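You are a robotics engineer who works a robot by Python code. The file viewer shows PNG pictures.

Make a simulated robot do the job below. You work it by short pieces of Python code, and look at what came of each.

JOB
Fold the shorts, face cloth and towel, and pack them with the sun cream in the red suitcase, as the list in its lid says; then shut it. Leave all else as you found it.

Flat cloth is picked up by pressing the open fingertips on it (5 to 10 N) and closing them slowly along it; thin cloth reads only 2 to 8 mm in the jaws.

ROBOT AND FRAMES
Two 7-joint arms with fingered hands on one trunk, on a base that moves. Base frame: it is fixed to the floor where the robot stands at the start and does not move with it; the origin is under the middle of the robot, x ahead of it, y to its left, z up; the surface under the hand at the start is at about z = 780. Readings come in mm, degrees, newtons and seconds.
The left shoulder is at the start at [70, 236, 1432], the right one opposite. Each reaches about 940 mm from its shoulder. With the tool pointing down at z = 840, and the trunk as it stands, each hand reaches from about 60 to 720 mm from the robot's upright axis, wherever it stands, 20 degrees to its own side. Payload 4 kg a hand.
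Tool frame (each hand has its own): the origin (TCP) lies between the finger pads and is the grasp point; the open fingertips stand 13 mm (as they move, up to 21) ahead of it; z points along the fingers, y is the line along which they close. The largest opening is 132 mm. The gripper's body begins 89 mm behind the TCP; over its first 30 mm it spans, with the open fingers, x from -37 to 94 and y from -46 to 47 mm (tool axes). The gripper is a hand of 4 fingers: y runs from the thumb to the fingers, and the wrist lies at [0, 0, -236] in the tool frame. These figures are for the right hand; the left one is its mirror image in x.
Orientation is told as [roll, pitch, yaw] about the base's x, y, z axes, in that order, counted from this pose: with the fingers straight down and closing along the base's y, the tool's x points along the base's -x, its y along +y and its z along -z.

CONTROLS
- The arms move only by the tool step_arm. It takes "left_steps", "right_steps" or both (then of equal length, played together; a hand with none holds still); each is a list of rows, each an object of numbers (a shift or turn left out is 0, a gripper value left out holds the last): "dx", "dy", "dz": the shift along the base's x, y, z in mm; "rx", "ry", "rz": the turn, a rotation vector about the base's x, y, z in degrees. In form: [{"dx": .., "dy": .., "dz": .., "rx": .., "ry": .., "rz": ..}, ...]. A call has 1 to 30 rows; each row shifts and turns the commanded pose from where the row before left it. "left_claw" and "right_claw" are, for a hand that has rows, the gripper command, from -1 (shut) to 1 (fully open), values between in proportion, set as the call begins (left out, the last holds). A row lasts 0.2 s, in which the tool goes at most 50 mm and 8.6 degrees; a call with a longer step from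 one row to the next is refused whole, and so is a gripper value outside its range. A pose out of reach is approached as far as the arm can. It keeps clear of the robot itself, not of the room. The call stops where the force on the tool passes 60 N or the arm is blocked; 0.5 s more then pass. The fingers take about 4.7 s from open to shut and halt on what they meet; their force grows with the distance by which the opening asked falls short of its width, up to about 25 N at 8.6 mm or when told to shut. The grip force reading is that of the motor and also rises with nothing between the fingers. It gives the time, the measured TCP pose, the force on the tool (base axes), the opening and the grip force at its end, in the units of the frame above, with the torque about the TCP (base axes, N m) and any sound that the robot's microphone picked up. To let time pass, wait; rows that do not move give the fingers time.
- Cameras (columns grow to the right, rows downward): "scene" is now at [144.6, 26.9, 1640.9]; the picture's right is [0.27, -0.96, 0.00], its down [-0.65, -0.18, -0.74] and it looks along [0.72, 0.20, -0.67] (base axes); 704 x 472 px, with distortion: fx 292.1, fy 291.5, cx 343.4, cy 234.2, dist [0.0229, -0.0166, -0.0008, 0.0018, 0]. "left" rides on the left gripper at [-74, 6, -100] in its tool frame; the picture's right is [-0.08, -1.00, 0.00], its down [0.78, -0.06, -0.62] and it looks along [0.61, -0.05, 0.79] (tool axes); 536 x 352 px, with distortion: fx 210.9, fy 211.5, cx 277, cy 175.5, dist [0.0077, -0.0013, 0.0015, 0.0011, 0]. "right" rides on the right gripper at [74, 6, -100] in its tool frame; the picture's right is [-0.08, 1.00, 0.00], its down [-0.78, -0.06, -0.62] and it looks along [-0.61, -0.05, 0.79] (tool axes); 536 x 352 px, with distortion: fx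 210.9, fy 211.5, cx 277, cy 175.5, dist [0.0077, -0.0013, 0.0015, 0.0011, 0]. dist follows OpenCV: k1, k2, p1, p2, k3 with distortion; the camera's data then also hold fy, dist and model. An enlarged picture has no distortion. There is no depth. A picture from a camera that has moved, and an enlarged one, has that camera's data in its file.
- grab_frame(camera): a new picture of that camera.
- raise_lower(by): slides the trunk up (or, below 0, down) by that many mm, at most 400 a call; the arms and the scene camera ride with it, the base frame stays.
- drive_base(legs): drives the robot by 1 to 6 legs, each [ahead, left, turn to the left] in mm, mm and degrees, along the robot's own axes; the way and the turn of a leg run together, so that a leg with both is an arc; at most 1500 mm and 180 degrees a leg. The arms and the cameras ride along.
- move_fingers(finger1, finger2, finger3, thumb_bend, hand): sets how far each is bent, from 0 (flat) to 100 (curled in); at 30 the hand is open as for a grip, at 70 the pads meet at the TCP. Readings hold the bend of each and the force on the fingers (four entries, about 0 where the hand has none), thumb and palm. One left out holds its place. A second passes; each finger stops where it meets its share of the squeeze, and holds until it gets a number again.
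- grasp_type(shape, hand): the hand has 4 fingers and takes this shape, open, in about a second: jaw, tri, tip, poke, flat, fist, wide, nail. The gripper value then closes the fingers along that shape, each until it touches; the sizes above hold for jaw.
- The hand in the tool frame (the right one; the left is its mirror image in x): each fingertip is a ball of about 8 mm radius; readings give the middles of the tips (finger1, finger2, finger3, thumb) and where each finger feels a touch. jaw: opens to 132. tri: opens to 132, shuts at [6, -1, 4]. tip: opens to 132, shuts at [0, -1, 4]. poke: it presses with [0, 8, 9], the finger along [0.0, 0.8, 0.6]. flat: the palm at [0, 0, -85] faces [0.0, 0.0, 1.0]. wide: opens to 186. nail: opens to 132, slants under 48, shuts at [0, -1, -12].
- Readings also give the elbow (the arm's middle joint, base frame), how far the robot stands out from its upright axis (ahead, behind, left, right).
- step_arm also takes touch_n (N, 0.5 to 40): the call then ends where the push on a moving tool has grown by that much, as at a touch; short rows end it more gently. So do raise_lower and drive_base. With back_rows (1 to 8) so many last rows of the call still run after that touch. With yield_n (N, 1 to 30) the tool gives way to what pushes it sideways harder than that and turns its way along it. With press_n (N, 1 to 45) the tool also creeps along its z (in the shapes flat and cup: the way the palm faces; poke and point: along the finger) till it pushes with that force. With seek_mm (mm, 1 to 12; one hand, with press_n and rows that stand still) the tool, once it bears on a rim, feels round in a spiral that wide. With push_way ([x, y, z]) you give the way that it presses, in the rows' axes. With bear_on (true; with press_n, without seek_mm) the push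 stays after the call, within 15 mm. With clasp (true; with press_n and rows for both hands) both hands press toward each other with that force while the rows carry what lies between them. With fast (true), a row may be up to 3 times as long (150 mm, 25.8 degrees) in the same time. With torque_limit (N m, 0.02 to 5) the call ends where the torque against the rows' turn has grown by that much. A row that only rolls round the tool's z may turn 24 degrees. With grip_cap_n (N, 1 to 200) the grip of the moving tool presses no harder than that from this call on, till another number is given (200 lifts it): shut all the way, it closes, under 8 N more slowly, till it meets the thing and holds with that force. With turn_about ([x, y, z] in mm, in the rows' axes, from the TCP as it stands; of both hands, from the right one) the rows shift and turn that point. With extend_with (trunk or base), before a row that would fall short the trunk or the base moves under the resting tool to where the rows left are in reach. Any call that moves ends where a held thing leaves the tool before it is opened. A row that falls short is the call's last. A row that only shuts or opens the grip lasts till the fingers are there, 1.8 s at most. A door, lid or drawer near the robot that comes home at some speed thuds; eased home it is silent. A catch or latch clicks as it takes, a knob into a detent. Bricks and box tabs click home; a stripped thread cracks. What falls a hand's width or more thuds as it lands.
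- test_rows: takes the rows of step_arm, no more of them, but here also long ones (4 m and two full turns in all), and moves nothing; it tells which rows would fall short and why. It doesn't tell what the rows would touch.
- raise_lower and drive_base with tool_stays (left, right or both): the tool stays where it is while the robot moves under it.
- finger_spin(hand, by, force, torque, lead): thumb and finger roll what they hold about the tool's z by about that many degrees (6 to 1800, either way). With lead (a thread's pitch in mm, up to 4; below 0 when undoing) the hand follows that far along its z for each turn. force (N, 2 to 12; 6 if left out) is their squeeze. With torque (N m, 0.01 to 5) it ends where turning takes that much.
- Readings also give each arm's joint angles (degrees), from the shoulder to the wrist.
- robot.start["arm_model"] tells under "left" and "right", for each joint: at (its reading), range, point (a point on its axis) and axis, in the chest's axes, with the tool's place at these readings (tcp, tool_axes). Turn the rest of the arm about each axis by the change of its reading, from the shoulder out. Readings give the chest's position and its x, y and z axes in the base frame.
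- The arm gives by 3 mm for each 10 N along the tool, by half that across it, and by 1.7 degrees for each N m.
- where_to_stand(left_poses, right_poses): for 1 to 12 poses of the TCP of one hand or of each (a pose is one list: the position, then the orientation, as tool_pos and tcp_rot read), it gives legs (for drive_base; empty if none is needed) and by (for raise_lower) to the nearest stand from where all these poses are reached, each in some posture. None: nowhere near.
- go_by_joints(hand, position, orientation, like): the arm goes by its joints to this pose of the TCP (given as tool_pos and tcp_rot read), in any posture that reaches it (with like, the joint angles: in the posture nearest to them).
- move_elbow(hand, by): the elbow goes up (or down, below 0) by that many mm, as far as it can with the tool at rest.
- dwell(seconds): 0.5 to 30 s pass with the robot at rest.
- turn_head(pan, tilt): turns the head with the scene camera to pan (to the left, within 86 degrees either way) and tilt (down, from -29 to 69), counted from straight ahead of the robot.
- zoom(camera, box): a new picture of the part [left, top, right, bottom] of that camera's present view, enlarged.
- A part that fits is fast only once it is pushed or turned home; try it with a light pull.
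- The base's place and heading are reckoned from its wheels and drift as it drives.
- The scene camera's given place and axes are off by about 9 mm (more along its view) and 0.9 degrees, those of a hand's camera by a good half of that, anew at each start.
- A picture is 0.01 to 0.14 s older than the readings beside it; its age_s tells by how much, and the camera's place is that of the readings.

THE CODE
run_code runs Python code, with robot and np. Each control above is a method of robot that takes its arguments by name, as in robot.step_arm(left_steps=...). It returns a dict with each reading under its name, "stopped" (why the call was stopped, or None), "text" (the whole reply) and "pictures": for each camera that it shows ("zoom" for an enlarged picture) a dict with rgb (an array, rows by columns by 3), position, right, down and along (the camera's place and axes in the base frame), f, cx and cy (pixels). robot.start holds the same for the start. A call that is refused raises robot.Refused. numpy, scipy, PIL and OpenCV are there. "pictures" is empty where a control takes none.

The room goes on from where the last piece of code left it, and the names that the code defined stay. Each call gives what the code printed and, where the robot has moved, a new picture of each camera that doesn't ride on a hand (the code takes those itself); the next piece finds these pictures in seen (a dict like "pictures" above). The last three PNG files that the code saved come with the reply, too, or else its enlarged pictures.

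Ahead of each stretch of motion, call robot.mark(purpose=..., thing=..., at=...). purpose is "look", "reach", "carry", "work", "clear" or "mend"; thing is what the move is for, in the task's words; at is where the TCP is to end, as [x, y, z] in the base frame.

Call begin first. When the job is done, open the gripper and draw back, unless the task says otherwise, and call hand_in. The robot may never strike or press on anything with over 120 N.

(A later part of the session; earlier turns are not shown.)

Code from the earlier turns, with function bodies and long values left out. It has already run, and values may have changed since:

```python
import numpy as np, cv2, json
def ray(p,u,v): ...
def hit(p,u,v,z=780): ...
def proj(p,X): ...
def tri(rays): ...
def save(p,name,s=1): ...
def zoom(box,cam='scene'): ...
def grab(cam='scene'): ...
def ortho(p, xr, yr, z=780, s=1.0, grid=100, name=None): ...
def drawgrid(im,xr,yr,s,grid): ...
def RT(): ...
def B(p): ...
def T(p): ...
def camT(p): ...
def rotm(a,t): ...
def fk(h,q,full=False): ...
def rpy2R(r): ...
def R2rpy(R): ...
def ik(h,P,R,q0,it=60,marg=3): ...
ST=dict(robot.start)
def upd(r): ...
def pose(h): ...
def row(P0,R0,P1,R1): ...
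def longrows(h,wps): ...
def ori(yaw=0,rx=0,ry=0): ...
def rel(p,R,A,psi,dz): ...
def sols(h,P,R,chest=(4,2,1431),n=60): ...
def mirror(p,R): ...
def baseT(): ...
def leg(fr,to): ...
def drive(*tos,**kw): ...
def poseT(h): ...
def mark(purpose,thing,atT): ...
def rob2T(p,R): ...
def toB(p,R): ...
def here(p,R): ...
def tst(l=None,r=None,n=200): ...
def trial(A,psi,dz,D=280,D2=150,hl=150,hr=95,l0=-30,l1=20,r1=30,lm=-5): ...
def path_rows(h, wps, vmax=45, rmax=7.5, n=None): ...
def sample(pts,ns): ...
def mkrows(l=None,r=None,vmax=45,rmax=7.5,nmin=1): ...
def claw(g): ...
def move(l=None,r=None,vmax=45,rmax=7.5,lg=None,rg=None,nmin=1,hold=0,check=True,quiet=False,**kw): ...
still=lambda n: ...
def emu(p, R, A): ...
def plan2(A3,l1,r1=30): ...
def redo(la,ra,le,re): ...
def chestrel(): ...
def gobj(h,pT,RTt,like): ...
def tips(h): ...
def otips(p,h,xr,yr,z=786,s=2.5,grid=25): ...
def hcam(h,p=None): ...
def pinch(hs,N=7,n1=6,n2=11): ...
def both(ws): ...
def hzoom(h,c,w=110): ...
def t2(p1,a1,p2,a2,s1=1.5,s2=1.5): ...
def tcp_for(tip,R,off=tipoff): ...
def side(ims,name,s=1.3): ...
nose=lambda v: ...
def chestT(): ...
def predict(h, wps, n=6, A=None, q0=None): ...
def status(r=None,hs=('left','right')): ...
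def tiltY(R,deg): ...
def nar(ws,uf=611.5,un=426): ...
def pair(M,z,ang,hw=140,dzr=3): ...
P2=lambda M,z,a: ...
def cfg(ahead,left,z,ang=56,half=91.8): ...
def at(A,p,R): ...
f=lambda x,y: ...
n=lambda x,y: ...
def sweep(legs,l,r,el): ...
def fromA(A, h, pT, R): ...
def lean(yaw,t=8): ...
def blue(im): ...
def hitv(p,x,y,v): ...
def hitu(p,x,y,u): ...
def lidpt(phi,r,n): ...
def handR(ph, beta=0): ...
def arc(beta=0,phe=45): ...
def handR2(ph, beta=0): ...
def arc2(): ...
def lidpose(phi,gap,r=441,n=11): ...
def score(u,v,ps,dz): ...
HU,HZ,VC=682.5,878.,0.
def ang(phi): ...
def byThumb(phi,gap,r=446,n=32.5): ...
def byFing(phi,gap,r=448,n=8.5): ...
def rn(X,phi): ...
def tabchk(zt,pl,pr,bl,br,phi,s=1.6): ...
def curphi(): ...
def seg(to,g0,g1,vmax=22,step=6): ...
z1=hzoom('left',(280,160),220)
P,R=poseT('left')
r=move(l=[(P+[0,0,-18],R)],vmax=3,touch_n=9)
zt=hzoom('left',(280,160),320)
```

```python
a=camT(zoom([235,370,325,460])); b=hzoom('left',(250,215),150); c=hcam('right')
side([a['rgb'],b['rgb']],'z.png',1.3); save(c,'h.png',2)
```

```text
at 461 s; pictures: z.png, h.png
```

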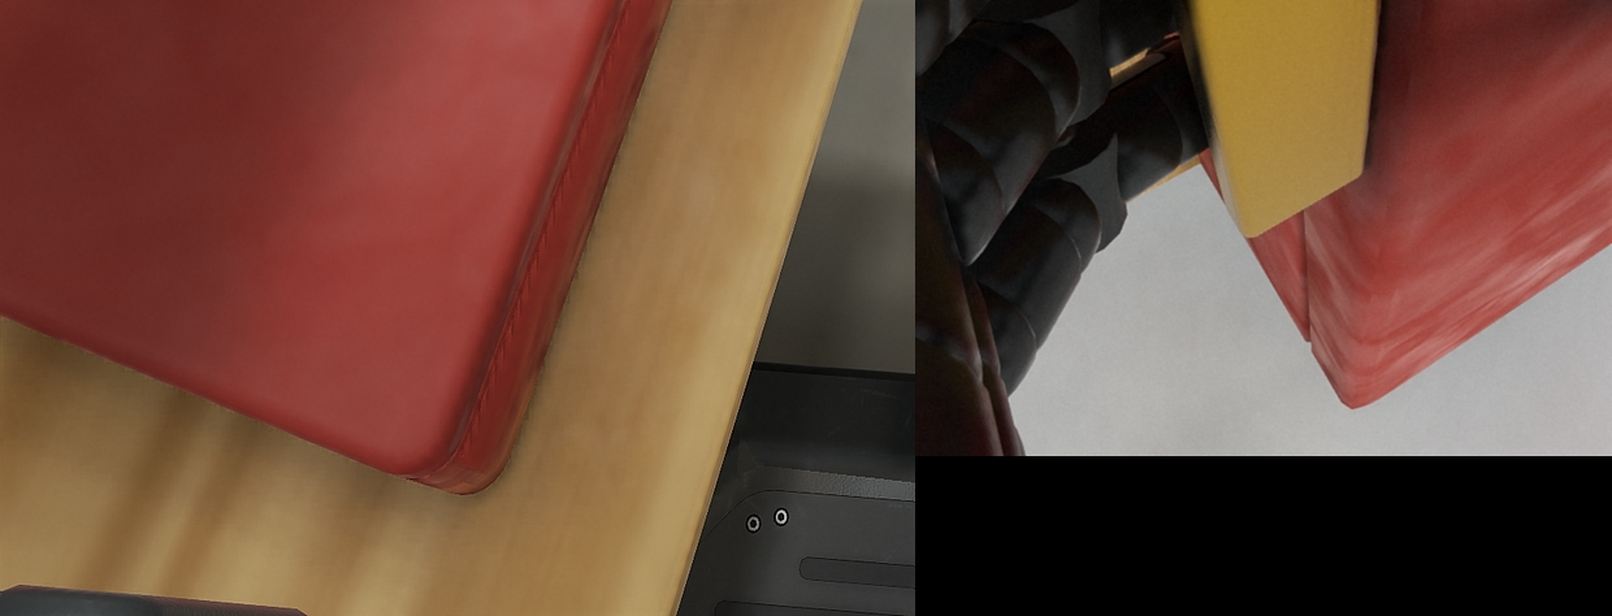

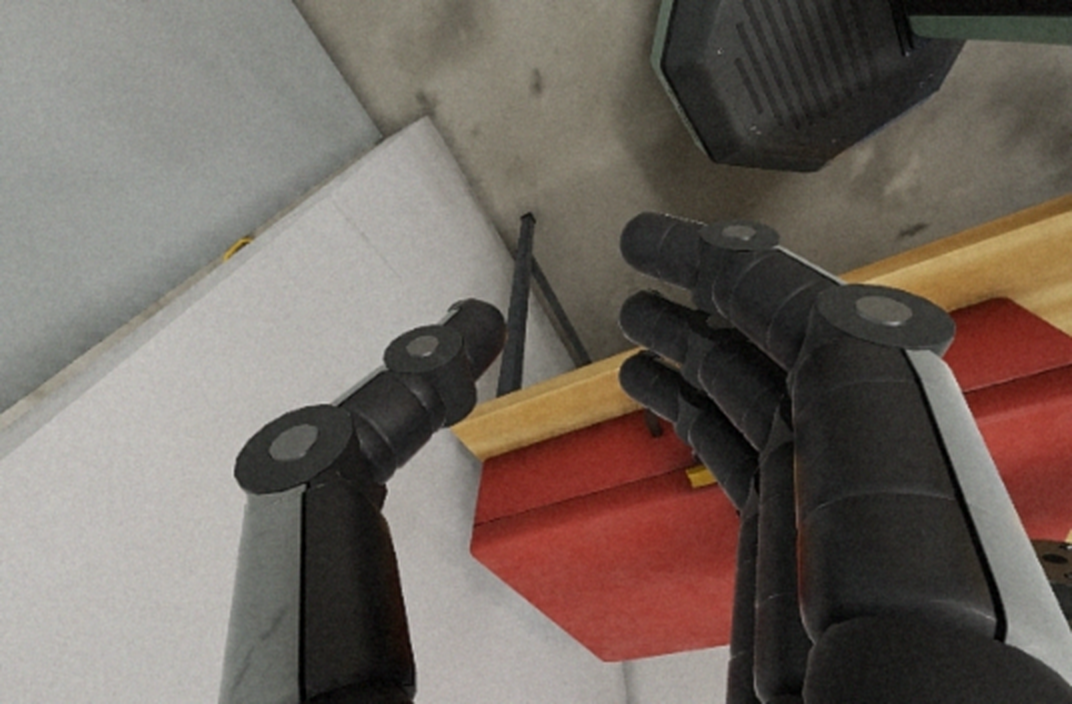

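```python
a=hzoom('right',(265,255),90); b=hzoom('right',(500,190),70); side([a['rgb'],b['rgb']],'z.png',1.4)
```

```text
at 461 s; pictures: z.png
```

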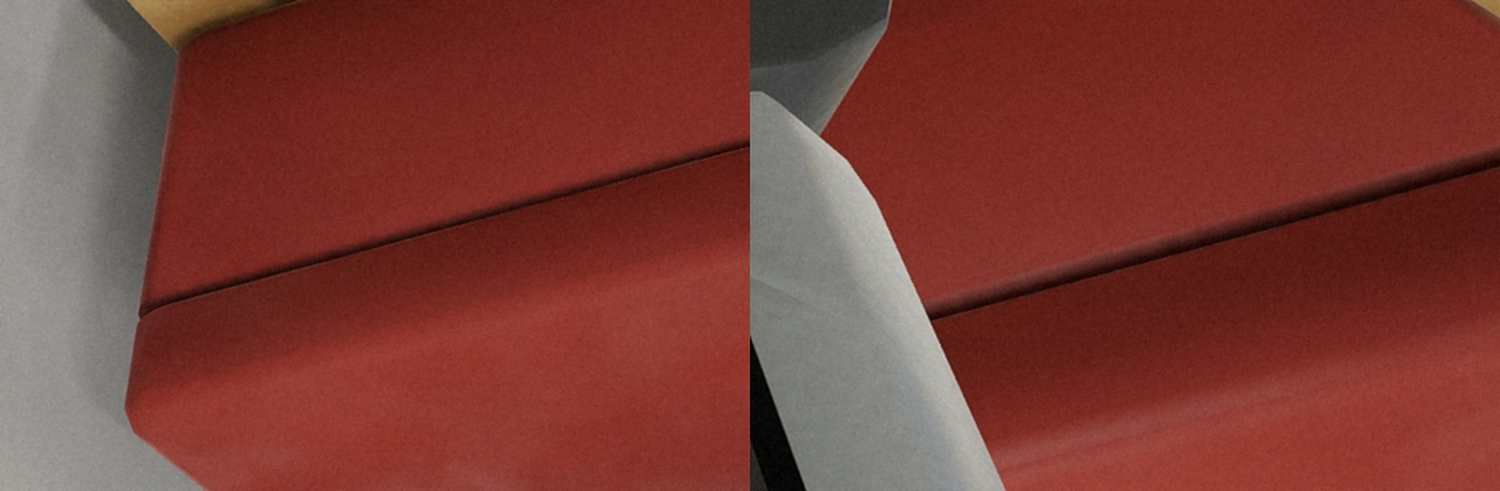

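```python
P,R=poseT('left')
w=[(P+[-3,0,3],R),(P+[-28,3,4],R),(P+[-42,10,50],handR(64,20)),((205,40,1030),handR(76,14))]
print(tst([toB(*x) for x in w],None,250))
for x in predict('left',w): print(np.round(x[0]),np.round(x[1]),round(x[2],1))
mark('clear','red suitcase lid',w[-1][0])
move(l=w[:2],vmax=9,lg=66)
Pr,Rr_=poseT('right')
move(l=w[2:],r=[(Pr,Rr_)]*2,vmax=18,rmax=4,lg=132,rg=132,hold=8)
status()
Sx=camT(grab('scene')); save(Sx,'s.png',1.8); a=hzoom('right',(265,255),90); b=hcam('left'); side([a['rgb'],b['rgb']],'z.png',1.4)
```

```text
['every row is in reach']
[ 287.   78. 1340.] [  78.  -15. -137.   87.  -82.  -31.   96.] 0.0
[ 266.   82. 1337.] [  77.  -19. -137.   85.  -83.  -29.   97.] 0.0
[ 303.   68. 1381.] [  84.  -13. -129.   97.  -82.  -27.   99.] 0.2
[ 380.   70. 1448.] [  94.    1. -115.  116.  -82.  -18.  101.] 0.0
left [229.7   5.3 896. ] [-35.   18.4  77.6] gap 65.9 gf 0.1 F [-2.5 -2.4  0.7] q [76, -18, -136, 85, -84, -30, 97]
  elbows [ 272.   83. 1335.] [-309.   -2. 1480.]
left [ 205.5   39.3 1030.5] [-14.7  13.3  86.7] gap 131.4 gf 0.1 F [-1.3 -1.4  0.2] q [103, -5, -123, 117, -72, -13, 104]
right [ -57.8  -46.2 1039.4] [  0.   -0.1 -20.5] gap 131.0 gf 0.1 F [-0.   0.3 -0.6] q [105, 48, -126, 123, -64, -5, 15]
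  elbows [ 353.   72. 1494.] [-306.   -4. 1482.]
stopped: None {'left_mean force': [-0.98, -1.66, 0.19], 'right_mean force': [-0.07, 0.5, -0.4]}
left [ 205.5   39.3 1030.5] [-14.7  13.3  86.7] gap 131.4 gf 0.1 F [-1.3 -1.4  0.2] q [103, -5, -123, 117, -72, -13, 104]
right [ -57.8  -46.2 1039.4] [  0.   -0.1 -20.5] gap 131.0 gf 0.1 F [-0.   0.3 -0.6] q [105, 48, -126, 123, -64, -5, 15]
  elbows [ 353.   72. 1494.] [-306.   -4. 1482.]
at 466 s; pictures: scene, s.png, z.png
```

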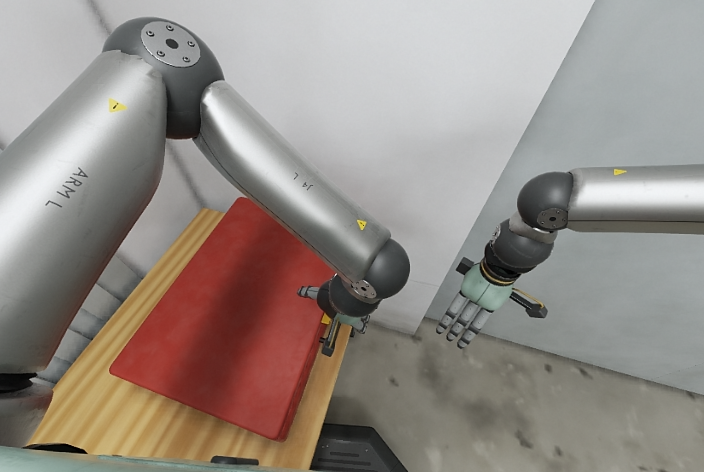

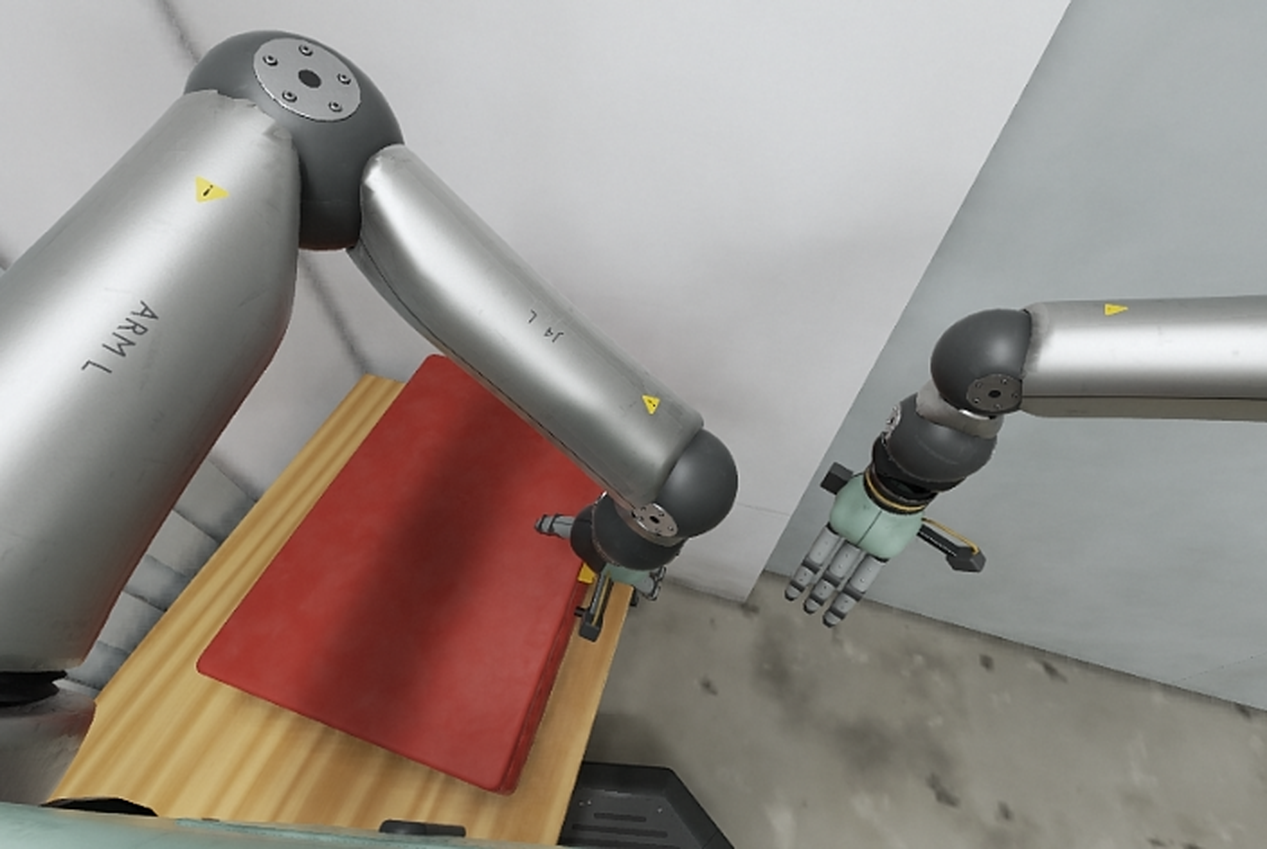

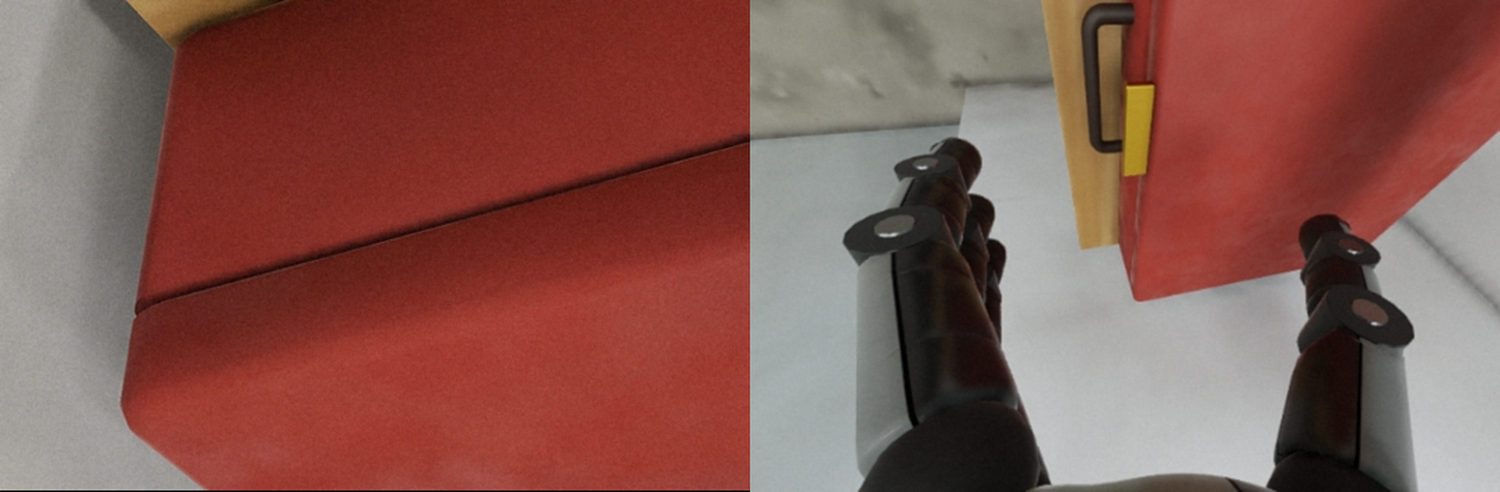

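Request:
hand_in()

```text
Handed in.
```

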